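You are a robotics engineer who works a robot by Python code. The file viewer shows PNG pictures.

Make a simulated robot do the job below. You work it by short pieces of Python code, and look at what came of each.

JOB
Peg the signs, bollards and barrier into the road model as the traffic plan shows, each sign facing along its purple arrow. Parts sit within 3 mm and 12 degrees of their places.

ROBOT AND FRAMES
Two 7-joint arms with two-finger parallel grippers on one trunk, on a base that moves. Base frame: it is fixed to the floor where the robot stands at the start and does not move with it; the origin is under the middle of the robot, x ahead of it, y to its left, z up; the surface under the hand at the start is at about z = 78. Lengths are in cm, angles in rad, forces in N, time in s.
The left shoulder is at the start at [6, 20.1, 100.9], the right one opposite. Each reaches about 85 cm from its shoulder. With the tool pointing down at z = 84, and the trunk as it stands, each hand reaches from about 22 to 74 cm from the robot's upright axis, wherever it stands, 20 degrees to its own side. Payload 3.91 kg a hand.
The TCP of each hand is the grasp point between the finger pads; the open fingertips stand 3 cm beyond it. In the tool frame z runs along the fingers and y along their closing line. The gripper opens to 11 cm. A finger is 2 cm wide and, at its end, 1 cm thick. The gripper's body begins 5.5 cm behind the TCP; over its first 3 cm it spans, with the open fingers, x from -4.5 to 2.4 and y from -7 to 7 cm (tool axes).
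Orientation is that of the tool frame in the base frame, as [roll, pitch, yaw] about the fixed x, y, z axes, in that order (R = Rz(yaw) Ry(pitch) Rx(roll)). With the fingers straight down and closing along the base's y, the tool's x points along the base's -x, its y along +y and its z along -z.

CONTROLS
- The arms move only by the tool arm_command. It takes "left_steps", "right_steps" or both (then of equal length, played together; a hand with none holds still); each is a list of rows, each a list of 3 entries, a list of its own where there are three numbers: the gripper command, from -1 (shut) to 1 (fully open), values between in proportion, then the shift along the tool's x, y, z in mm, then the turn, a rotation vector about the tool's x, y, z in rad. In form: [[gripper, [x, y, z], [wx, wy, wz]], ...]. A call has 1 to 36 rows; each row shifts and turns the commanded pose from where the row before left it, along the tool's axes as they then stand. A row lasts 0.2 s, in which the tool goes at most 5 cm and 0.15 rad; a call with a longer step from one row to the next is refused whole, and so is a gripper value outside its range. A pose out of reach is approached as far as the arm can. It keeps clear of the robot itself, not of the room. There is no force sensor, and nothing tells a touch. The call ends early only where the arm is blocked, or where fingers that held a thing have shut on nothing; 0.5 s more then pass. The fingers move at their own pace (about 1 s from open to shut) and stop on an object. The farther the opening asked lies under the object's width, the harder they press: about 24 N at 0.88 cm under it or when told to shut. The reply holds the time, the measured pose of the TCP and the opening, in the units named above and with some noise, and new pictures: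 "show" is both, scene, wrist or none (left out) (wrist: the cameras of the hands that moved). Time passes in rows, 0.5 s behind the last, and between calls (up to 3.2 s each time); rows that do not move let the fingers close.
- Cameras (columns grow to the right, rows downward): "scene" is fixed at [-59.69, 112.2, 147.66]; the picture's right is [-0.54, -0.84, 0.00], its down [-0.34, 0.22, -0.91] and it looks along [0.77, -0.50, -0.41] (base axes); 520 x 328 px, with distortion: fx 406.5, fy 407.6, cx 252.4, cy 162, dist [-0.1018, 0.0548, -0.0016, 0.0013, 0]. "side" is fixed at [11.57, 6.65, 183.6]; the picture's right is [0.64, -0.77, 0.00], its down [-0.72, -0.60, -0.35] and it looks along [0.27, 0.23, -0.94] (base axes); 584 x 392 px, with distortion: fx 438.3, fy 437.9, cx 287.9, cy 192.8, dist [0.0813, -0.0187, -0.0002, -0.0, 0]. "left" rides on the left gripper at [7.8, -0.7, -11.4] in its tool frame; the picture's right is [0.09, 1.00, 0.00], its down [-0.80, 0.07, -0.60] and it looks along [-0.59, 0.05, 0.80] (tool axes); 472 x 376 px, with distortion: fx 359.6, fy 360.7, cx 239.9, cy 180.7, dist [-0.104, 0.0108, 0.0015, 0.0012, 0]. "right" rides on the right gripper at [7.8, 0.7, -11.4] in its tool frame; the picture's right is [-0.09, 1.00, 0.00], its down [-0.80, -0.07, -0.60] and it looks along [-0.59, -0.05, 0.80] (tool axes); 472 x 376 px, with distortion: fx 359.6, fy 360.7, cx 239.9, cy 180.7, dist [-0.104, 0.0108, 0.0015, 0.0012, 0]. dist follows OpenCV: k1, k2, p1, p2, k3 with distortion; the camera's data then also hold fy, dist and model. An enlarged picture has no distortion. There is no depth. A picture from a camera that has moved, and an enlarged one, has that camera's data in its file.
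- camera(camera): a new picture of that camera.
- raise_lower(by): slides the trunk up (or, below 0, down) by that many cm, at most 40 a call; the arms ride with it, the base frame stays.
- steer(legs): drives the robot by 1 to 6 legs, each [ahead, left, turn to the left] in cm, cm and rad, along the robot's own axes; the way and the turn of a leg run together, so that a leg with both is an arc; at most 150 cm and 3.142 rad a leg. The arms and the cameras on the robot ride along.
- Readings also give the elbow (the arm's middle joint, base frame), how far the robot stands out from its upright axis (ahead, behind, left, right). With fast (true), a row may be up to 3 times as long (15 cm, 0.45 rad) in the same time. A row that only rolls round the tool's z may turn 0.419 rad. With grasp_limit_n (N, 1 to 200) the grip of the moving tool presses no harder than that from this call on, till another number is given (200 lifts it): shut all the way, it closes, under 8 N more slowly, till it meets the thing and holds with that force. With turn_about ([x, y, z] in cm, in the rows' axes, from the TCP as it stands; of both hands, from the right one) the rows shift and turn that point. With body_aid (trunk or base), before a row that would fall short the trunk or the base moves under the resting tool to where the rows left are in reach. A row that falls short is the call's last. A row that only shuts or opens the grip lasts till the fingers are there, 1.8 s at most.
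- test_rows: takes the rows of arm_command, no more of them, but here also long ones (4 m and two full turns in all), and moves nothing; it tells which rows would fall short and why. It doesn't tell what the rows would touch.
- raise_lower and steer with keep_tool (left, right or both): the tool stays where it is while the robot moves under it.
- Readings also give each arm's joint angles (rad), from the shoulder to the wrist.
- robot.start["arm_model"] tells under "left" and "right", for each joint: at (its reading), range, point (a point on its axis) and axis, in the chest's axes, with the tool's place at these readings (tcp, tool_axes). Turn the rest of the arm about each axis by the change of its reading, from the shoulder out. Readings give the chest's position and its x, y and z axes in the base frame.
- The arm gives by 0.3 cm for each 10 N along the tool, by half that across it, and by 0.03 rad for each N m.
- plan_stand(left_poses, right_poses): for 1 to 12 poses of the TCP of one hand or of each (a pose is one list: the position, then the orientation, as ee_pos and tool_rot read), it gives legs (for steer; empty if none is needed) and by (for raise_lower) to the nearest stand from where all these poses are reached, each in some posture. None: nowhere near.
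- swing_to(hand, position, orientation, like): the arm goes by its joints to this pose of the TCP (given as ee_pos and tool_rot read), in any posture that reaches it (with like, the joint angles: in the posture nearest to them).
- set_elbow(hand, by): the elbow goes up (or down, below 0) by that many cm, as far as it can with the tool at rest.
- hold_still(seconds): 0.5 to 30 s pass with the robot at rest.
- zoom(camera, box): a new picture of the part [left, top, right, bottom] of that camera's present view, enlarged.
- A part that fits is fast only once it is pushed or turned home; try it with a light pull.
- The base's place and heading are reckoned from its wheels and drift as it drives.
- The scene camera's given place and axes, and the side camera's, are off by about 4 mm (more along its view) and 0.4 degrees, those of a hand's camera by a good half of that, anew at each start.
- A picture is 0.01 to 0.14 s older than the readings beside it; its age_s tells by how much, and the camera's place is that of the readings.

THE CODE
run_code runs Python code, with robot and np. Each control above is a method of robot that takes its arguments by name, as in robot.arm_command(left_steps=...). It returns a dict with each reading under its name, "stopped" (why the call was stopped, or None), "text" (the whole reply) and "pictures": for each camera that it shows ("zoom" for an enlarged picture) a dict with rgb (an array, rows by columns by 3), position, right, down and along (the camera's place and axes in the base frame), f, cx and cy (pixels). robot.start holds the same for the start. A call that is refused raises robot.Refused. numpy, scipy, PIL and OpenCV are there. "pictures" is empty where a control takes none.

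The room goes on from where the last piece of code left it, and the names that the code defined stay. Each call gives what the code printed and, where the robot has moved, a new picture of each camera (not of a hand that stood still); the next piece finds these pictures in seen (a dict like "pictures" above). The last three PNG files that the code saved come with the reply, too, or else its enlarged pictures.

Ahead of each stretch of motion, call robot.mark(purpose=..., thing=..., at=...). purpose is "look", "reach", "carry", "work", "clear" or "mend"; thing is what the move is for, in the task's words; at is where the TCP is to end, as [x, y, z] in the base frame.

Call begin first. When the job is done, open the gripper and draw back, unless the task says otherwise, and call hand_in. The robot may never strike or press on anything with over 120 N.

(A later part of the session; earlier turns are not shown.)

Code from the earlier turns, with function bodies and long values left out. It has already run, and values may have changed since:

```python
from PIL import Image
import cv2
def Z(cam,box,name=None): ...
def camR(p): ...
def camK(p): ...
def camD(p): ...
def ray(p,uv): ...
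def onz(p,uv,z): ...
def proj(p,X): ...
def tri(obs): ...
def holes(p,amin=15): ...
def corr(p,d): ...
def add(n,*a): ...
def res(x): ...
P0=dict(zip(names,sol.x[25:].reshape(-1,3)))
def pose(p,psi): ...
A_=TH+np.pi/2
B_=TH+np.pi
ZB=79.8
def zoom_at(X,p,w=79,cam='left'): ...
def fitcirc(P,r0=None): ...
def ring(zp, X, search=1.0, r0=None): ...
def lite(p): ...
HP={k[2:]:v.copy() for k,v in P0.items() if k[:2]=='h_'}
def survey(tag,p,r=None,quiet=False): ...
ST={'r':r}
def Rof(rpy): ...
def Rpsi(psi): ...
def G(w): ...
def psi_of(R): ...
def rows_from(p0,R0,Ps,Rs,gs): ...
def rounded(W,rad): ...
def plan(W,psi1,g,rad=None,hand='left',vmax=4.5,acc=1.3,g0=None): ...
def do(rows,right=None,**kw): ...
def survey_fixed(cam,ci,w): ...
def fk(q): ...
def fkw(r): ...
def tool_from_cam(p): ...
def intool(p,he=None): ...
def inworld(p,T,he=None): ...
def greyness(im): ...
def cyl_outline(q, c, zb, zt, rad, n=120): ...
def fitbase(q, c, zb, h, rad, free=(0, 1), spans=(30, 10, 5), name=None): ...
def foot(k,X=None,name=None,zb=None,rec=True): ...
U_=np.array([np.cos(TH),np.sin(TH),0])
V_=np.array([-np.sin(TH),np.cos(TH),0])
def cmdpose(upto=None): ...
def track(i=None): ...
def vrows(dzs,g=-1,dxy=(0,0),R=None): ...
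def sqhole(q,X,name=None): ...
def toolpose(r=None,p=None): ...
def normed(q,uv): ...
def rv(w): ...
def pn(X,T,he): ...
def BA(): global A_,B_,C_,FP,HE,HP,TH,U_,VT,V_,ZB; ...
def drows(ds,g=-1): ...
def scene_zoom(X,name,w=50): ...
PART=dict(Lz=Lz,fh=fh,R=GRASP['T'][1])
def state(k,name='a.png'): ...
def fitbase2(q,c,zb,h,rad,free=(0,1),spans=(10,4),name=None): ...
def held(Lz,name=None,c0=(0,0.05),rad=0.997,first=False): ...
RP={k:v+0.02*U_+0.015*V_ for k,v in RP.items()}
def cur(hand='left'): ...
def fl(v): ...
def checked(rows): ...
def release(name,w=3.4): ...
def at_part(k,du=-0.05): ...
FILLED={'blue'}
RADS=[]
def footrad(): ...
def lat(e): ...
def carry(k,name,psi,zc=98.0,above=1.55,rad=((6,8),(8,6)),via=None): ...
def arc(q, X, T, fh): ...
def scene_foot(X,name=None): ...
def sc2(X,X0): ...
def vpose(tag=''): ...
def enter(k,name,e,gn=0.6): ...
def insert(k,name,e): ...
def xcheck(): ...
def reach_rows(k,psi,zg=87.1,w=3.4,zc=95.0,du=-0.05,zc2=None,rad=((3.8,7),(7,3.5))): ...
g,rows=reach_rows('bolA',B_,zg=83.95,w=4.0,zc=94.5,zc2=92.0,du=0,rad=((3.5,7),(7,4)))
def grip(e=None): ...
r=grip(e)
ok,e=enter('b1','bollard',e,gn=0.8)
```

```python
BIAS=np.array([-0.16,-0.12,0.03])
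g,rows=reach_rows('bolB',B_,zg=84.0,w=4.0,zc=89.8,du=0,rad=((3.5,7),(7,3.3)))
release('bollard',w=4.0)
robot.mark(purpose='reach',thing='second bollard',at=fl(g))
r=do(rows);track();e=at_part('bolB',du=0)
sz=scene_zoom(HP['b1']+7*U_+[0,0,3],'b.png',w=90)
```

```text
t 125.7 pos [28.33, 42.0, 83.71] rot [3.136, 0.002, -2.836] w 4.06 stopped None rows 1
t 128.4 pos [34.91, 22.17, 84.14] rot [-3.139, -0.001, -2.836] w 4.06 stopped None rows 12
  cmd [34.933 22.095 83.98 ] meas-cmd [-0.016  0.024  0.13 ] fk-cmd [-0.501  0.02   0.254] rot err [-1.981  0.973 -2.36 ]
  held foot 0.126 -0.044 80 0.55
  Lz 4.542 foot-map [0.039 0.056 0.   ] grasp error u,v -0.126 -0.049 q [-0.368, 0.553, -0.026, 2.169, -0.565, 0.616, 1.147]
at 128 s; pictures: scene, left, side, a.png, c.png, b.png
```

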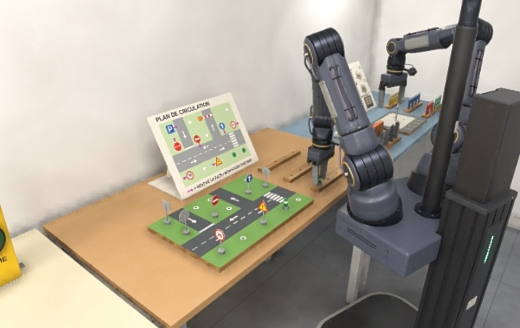

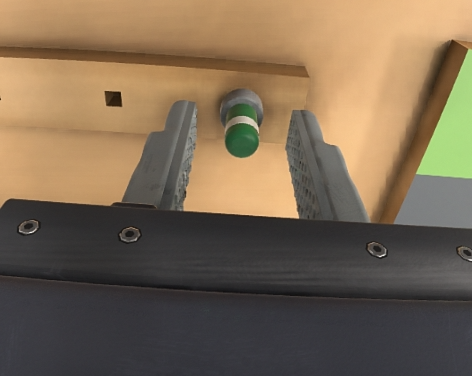

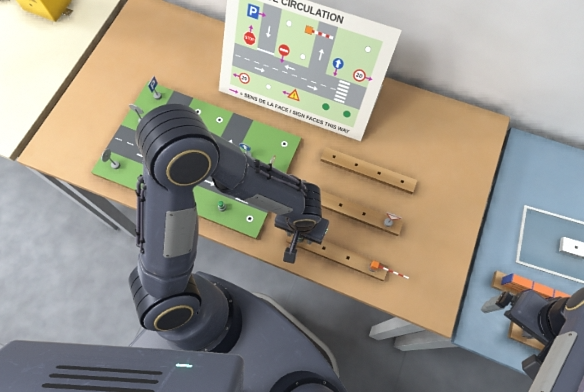

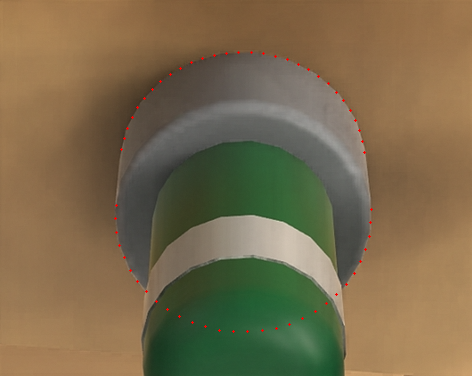

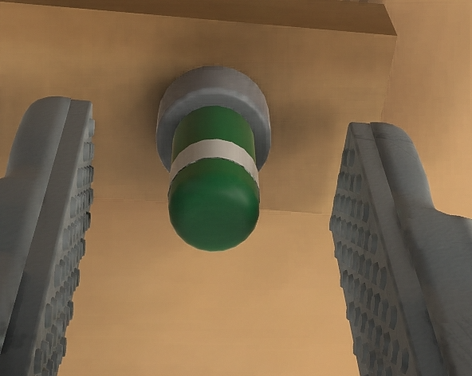

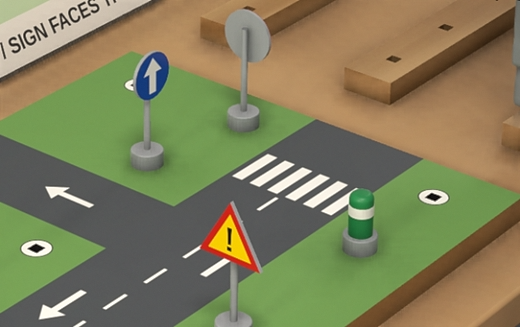

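```python
r=grip(e)
assert 1.0<r['left_gripper_width']<1.6
BIAS=np.array([-0.15,-0.08,0.06])
e=carry('b2','second bollard',B_,zc=88.6,rad=((2.9,6),(6,2.3)),above=1.5)
sz=scene_zoom(HP['b2']+[0,0,1.5],'b.png',w=28);d=xcheck()
```

```text
foot radii [0.993 1.    1.003 0.993 0.997 0.996 0.992 0.994]
t 129.2 pos [34.92, 22.18, 84.1] rot [-3.139, -0.001, -2.836] w 1.25 stopped None rows 1
  Lz 4.542197326121226 4.5118427295553545 4.541520522499752 4.603583322874443
  held foot 0.124 -0.005 60 0.45
t 131.8 pos [30.77, 35.04, 85.59] rot [-3.139, -0.001, -2.836] w 1.25 stopped None rows 11
  cmd [30.949 34.985 85.544] meas-cmd [-0.14   0.001  0.113] fk-cmd [-0.581  0.003  0.247] rot err [-2.031  1.31  -1.725]
  q [-0.073, 0.253, -0.134, 2.342, -0.574, 0.606, 0.735] chest [0.0014, -0.0001, 1.0]
  vpose [('b2', 73)] d [-0.028 -0.046 -0.003] [-0.018  0.011  0.   ] cost 0.1
  held foot 0.121 -0.004 55 0.44
  to hole [ 0.017 -0.028 -1.544] (u,v) 0.007 -0.032 axis lean [-0.299  0.079] yaw err -1.7
  scene check (right, up) [-0.03   0.058] 57 0.46
at 132 s; pictures: scene, left, side, c.png, a.png, b.png
```

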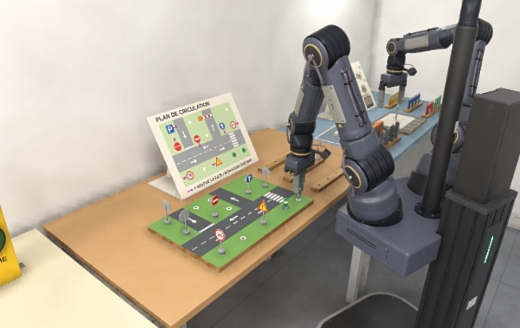

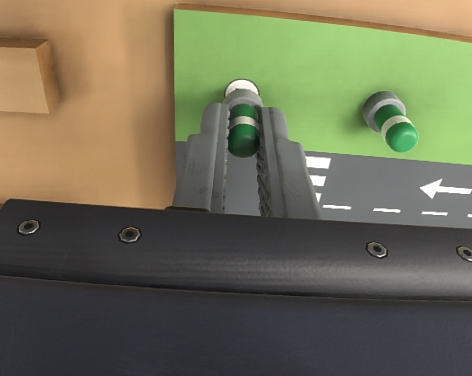

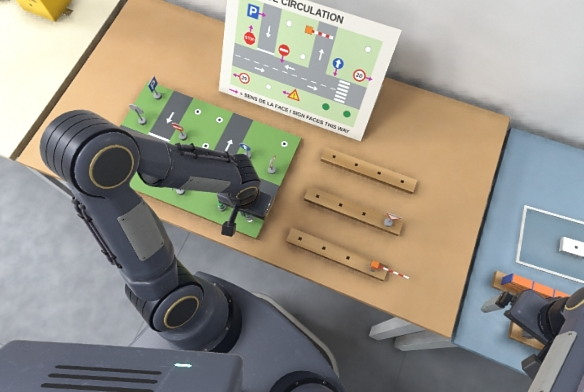

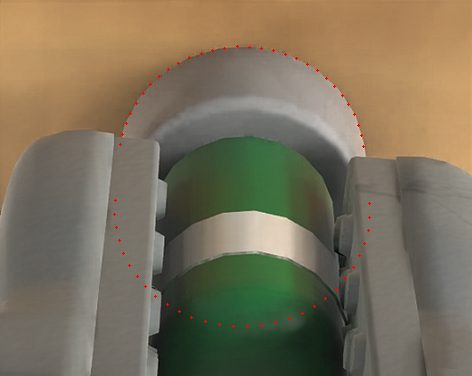

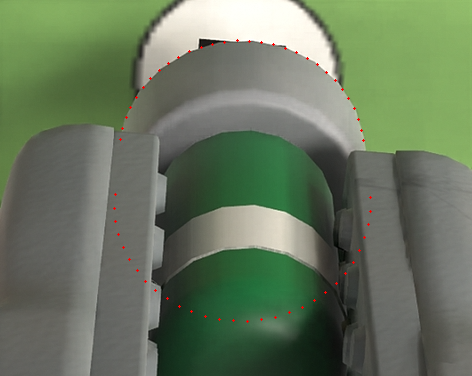

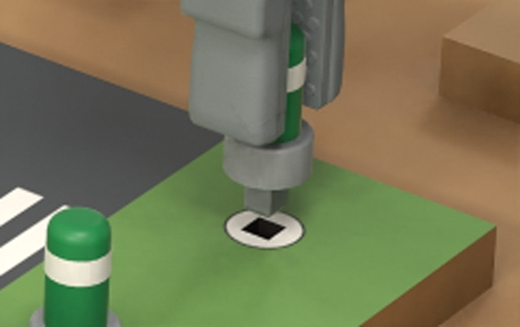

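```python
ok,e=enter('b2','second bollard',e,gn=0.8);print(ok)
```

```text
t 132.7 pos [30.72, 34.86, 84.84] rot [-3.14, -0.001, -2.836] w 1.25 stopped None rows 3
  vpose [('b2', 56)] d [-0.01  -0.039 -0.002] [-0.013  0.003  0.   ] cost 0.1
  held foot 0.121 -0.004 56 0.45
  to hole [-0.017  0.001 -0.74 ] (u,v) -0.016 0.006 axis lean [-0.549  1.019] yaw err -1.9
  chest [0.0015, -0.0001, 1.0]
t 133.5 pos [30.76, 34.86, 84.17] rot [-3.14, 0.001, -2.836] w 1.25 stopped None rows 3
  vpose [] d [-0.01  -0.039 -0.002] [0. 0. 0.] cost 0.0
  held foot 0.119 -0.0 55 0.45
  to hole [0.032 0.028 0.063] (u,v) 0.039 0.017 axis lean [1.64  2.169] yaw err -3.1
  chest [0.0012, -0.0002, 1.0]
  cmd [30.965 34.962 83.69 ] meas-cmd [-0.201 -0.055  0.359] fk-cmd [-0.639 -0.013  0.464] rot err [ 0.045 -0.613 -3.056]
True
at 133 s; pictures: scene, left, side, a.png, b.png
```

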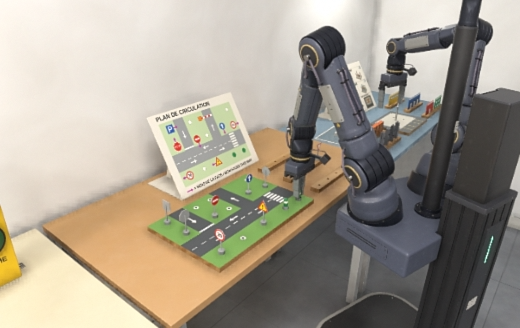

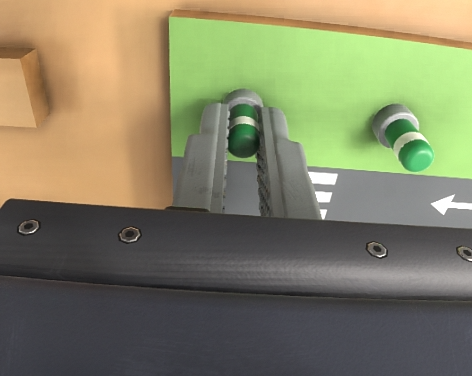

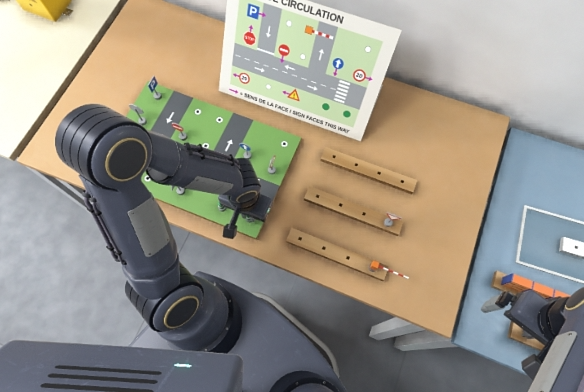

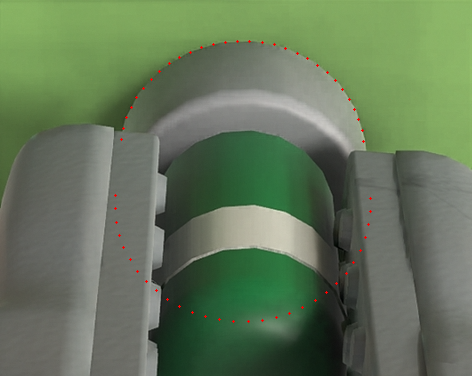

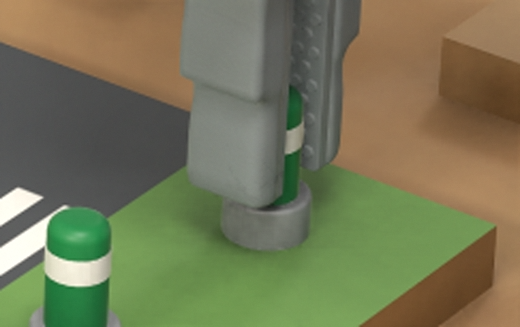

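```python
BIAS=np.array([-0.11,-0.09,0.07])
g,rows=reach_rows('barrier',A_,zg=84.5,w=4.4,zc=90.8,du=0,rad=((4,7),(7,3.3)))
release('second bollard',w=4.0)
robot.mark(purpose='reach',thing='barrier',at=fl(g))
r=do(rows);track();e=at_part('barrier',du=0)
sz=scene_zoom(HP['b1']+5*U_+[0,0,3],'b.png',w=90)
```

```text
t 134.2 pos [30.73, 34.88, 83.83] rot [3.14, 0.002, -2.836] w 4.07 stopped None rows 1
t 138.5 pos [40.23, 4.4, 84.43] rot [-3.142, -0.004, 1.881] w 4.46 stopped None rows 19
  cmd [40.504  4.366 84.444] meas-cmd [-0.217 -0.063  0.022] fk-cmd [-0.658 -0.     0.179] rot err [3.875 2.982 2.779]
  held foot -0.015 -0.004 79 0.58
  Lz 4.899 foot-map [-0.115  0.031 -0.   ] grasp error u,v -0.004 -0.001 q [-0.443, 0.941, 0.326, 1.655, -0.684, 0.941, -0.077]
at 138 s; pictures: scene, left, side, a.png, c.png, b.png
```

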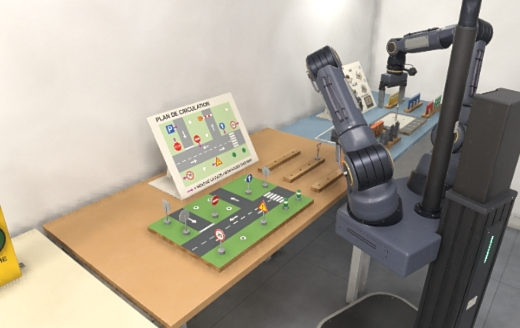

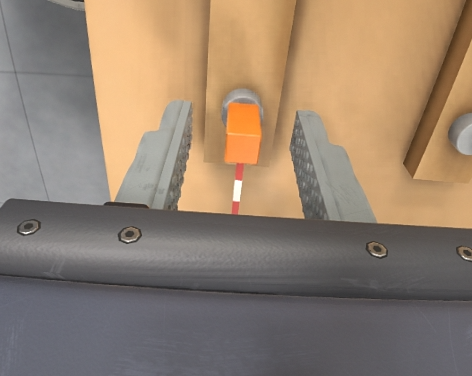

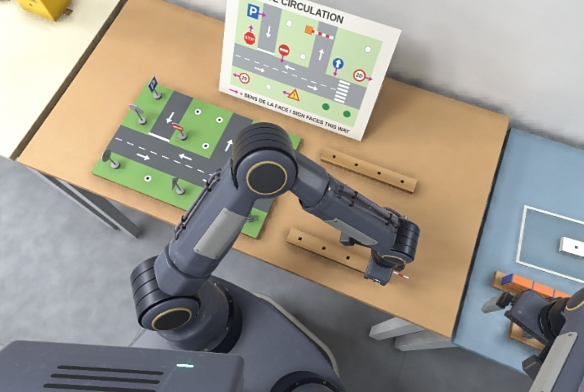

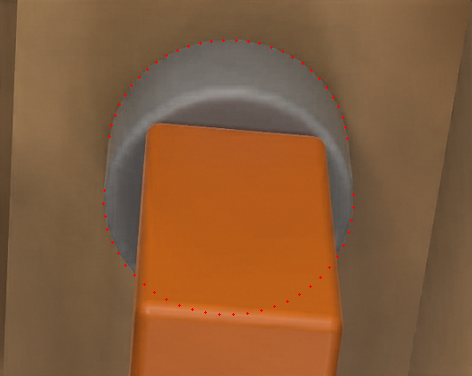

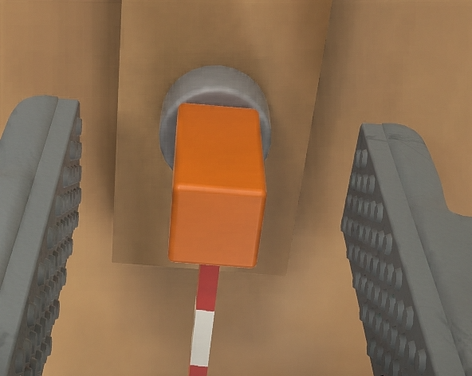

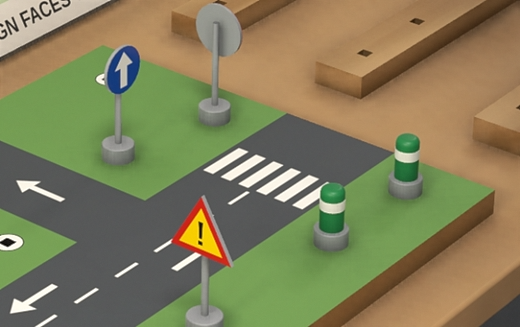

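```python
r=grip(e)
assert 1.0<r['left_gripper_width']<1.7
BIAS=np.array([-0.27,-0.12,0.04])
e=carry('barrier','barrier',A_,zc=95.6,rad=((9,14),(6,6.5)),above=1.5)
sz=scene_zoom(HP['barrier']+[0,0,1.5],'b.png',w=34)
```

```text
foot radii [0.993 1.    1.003 0.993 0.997 0.996 0.992 0.994 0.991]
t 139.4 pos [40.21, 4.36, 84.45] rot [3.136, -0.002, 1.881] w 1.31 stopped None rows 1
  Lz 4.955327286903553 4.956104402020742 4.89864317293069 5.010457170642037
  held foot 0.02 -0.001 66 0.41
t 145.0 pos [46.41, 59.91, 86.1] rot [3.138, 0.0, 1.881] w 1.31 stopped None rows 23
  cmd [46.652 59.883 85.992] meas-cmd [-0.196 -0.045  0.128] fk-cmd [-0.631  0.003  0.313] rot err [ 0.379 -1.525  2.533]
  q [0.677, 0.592, 0.204, 1.419, -0.496, 1.012, -1.538] chest [0.0017, 0.0005, 1.0]
  vpose [('e2', 90), ('barrier', 69)] d [-0.069  0.028 -0.057] [-0.002  0.079  0.514] cost 2.1
  held foot 0.022 0.002 62 0.44
  to hole [-0.018 -0.105 -1.54 ] (u,v) -0.049 -0.095 axis lean [-0.968 -1.994] yaw err 3.0
at 145 s; pictures: scene, left, side, c.png, a.png, b.png
```

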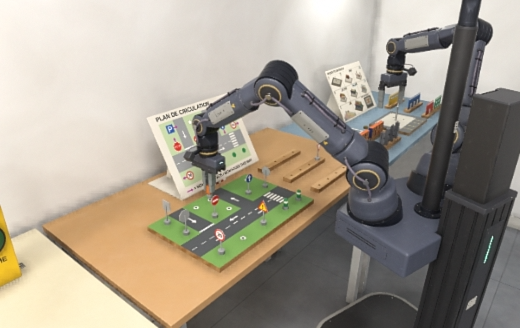

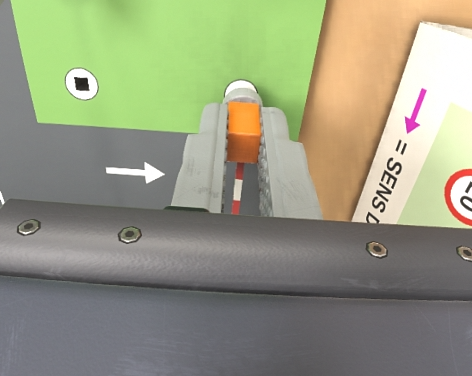

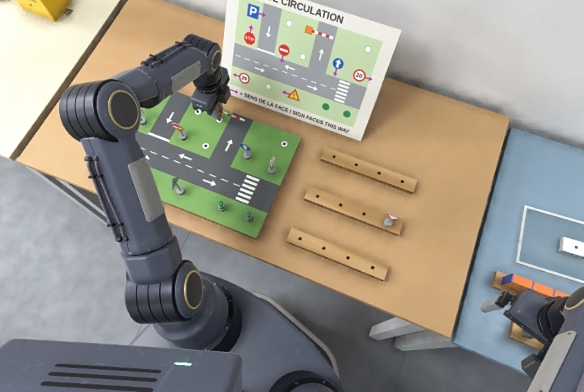

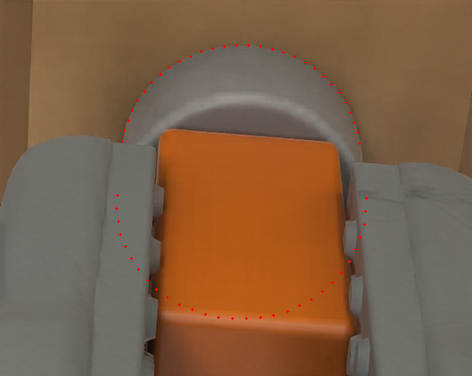

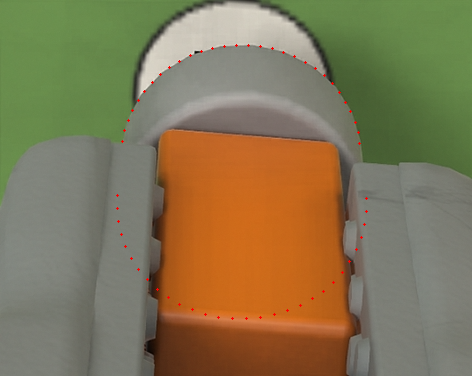

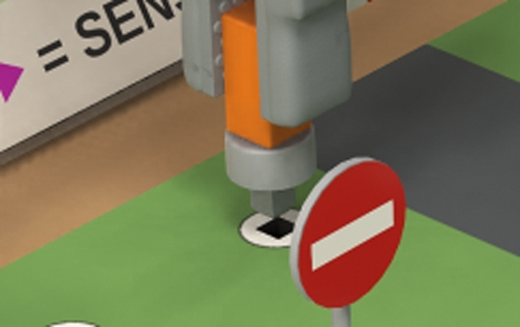

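```python
ok,e=insert('barrier','barrier',e);print(ok)
```

```text
t 145.7 pos [46.27, 59.79, 85.6] rot [3.138, 0.0, 1.881] w 1.31 stopped None rows 2
  vpose [('e2', 90), ('barrier', 64)] d [ 0.013  0.022 -0.036] [-0.061  0.211  0.785] cost 1.8
  held foot 0.022 0.002 63 0.43
  to hole [ 0.041  0.035 -1.167] (u,v) 0.05 0.021 axis lean [-1.849 -1.521] yaw err 2.6
t 146.7 pos [46.41, 59.79, 85.2] rot [3.138, 0.0, 1.881] w 1.31 stopped None rows 3
  vpose [('e2', 90), ('barrier', 47)] d [-0.065  0.038 -0.033] [-0.044  0.205  0.632] cost 1.5
  held foot 0.022 0.002 58 0.48
  to hole [ 0.007 -0.008 -0.7  ] (u,v) 0.004 -0.01 axis lean [-1.255 -1.449] yaw err 3.3
  chest [0.0018, 0.0005, 1.0]
t 147.5 pos [46.45, 59.69, 84.53] rot [3.138, -0.002, 1.881] w 1.31 stopped None rows 3
  vpose [('e2', 90)] d [-0.035  0.042 -0.002] [ 0.016  0.004 -0.028] cost 0.2
  held foot 0.019 0.001 66 0.48
  to hole [-0.035 -0.033 -0.033] (u,v) -0.043 -0.021 axis lean [-1.662 -0.1  ] yaw err 2.7
  chest [0.0015, 0.0003, 1.0]
  cmd [46.666 59.83  84.236] meas-cmd [-0.224 -0.087  0.322] fk-cmd [-0.666 -0.015  0.521] rot err [ 2.256 -0.76   2.777]
True
at 148 s; pictures: scene, left, side, a.png, b.png
```

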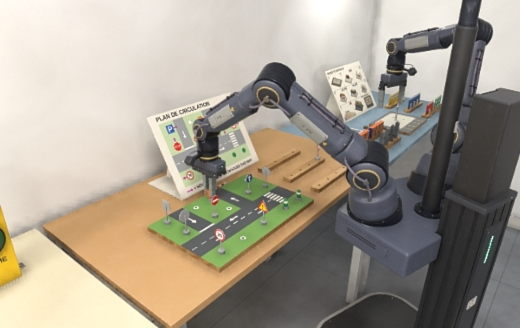

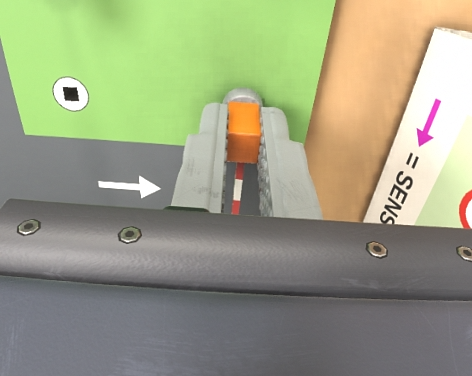

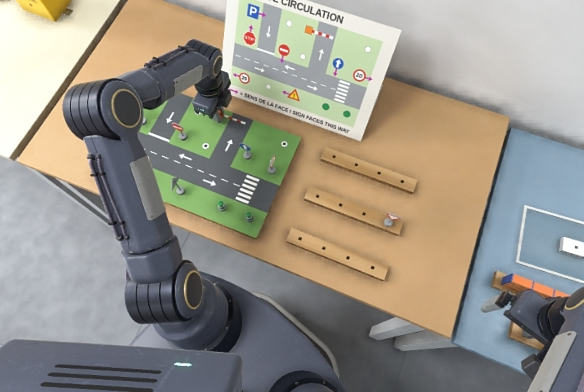

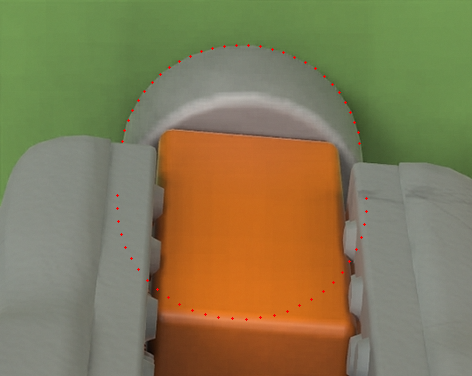

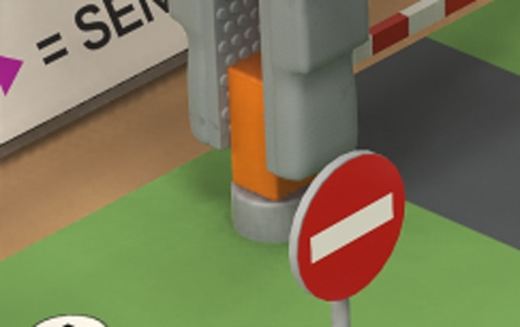

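```python
p0=cur()[0];home=np.array([39,30,103.0])
rows=plan([np.r_[p0[:2],99.0],home],A_,G(4.4),rad=[(8,10)],acc=0.85)
for rw in rows[6:]: rw[0]=1.0
checked(rows)
release('barrier',w=4.4)
robot.mark(purpose='clear',thing='barrier',at=fl(home))
r=do(rows)
pS=corr(robot.start['pictures']['side'],ST['C'][1])
for k in sorted(FILLED):
    X,n,sd=scene_foot(HP[k]);q=corr(zoom_at(HP[k],pS,w=60,cam='side'),ST['C'][1]);x,n2,sd2=fitbase(q,HP[k],ZB,0.95,1.0,spans=(10,5,3))
    print(k,'scene (right,up) mm',10*sc2(X,HP[k]),n,'side xy mm',10*(x[:2]-HP[k][:2]),n2)
for k in('e1','e2','e3','e4'):
    h=ring(corr(zoom_at(HP[k],pS,w=98,cam='side'),ST['C'][1]),HP[k],search=0.5);print(k,None if h is None else 10*(h['c']-HP[k][:2]))
Z('side',[85,65,310,245],'a.png');Z('scene',[145,150,320,275],'b.png');Z('side',[120,68,260,160],'c.png')
```

```text
t 148.5 pos [46.37, 59.66, 84.3] rot [-3.141, -0.002, 1.881] w 4.39 stopped None rows 1
t 151.9 pos [38.98, 29.95, 103.05] rot [3.141, -0.001, 1.884] w 10.99 stopped None rows 15
20L scene (right,up) mm [0.05  0.077] 113 side xy mm [0.134 0.352] 15
20R scene (right,up) mm [-0.225  0.033] 113 side xy mm [ 5.998 -4.322] 2
P scene (right,up) mm [ 0.243 -0.08 ] 113 side xy mm [-0.197 -0.458] 113
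b1 scene (right,up) mm [-0.109 -0.137] 80 side xy mm [ 0.189 -0.134] 90
b2 scene (right,up) mm [ 0.145 -0.113] 87 side xy mm [-0.102 -0.347] 87
barrier scene (right,up) mm [-0.153 -0.004] 36 side xy mm [  0.539 -10.713] 0
blue scene (right,up) mm [-0.025 -0.146] 114 side xy mm [-0.102  0.015] 112
noentry scene (right,up) mm [-0.357 -0.048] 113 side xy mm [0. 0.] 0
stop scene (right,up) mm [ 0.362 -0.299] 113 side xy mm [-0.404 -0.107] 15
warn scene (right,up) mm [-0.035 -0.063] 113 side xy mm [ 0.03  -0.042] 111
e1 [0.043 0.074]
e2 None
e3 None
e4 None
at 152 s; pictures: scene, left, side, a.png, b.png, c.png
```

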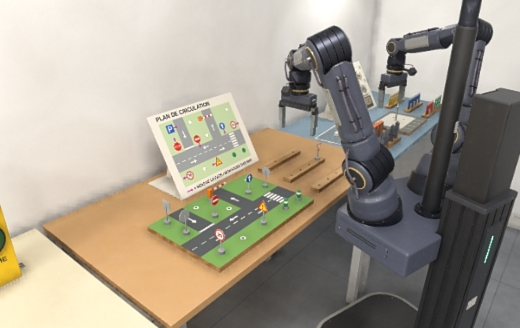

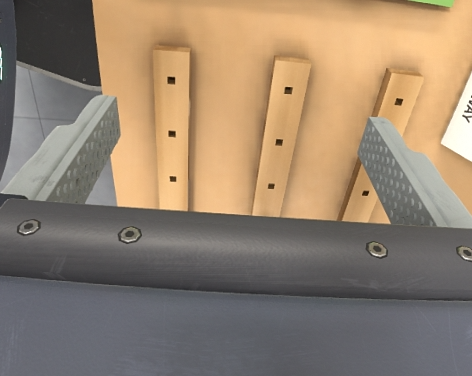

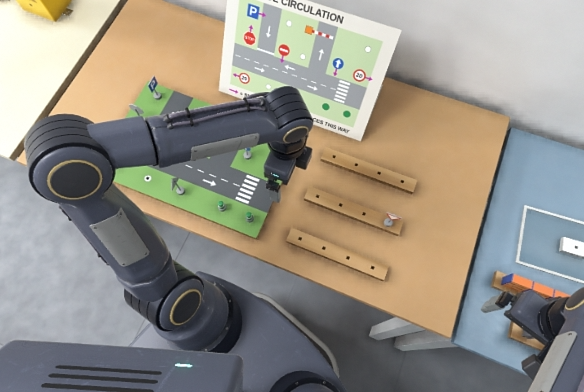

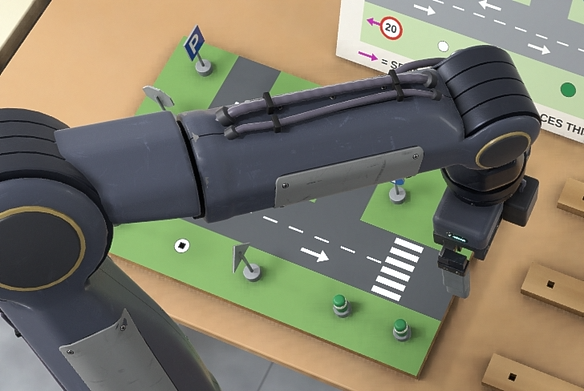

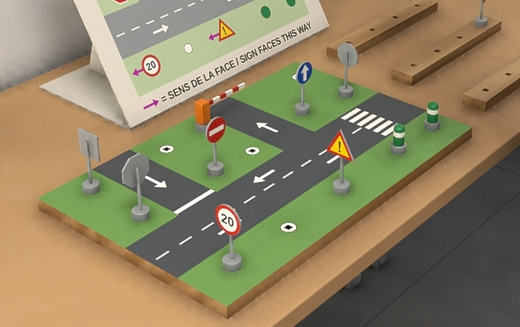

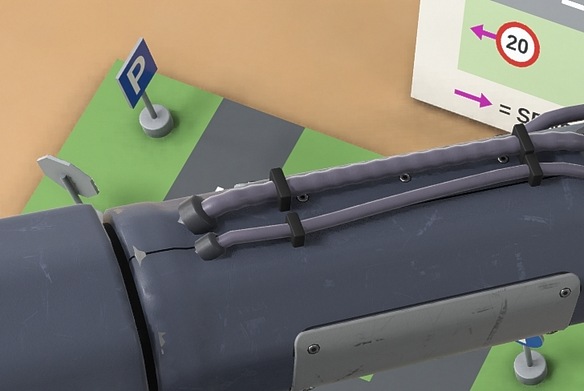

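```python
q=scene_zoom(HP['barrier']-3*V_+[0,0,3],'a.png',w=60);im=q['rgb'].copy()
d=P0['E_barrier']-P0['T_barrier']
top=HP['barrier']+[0,0,4.3]
for X in(top,top+d,HP['barrier']):
    u=proj(q,X);cv2.circle(im,(int(round(u[0])),int(round(u[1]))),3,(0,0,255),1)
Image.fromarray(im).save('a.png')
```

```text
at 152 s; pictures: a.png
```

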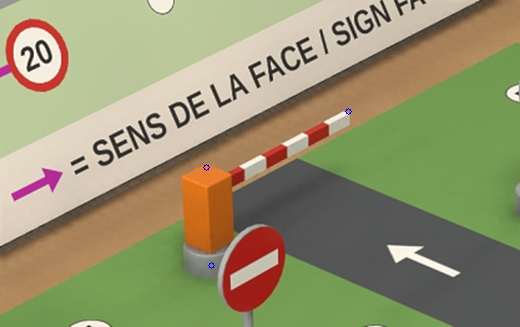

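Request:
hand_in()

```text
Handed in.
```

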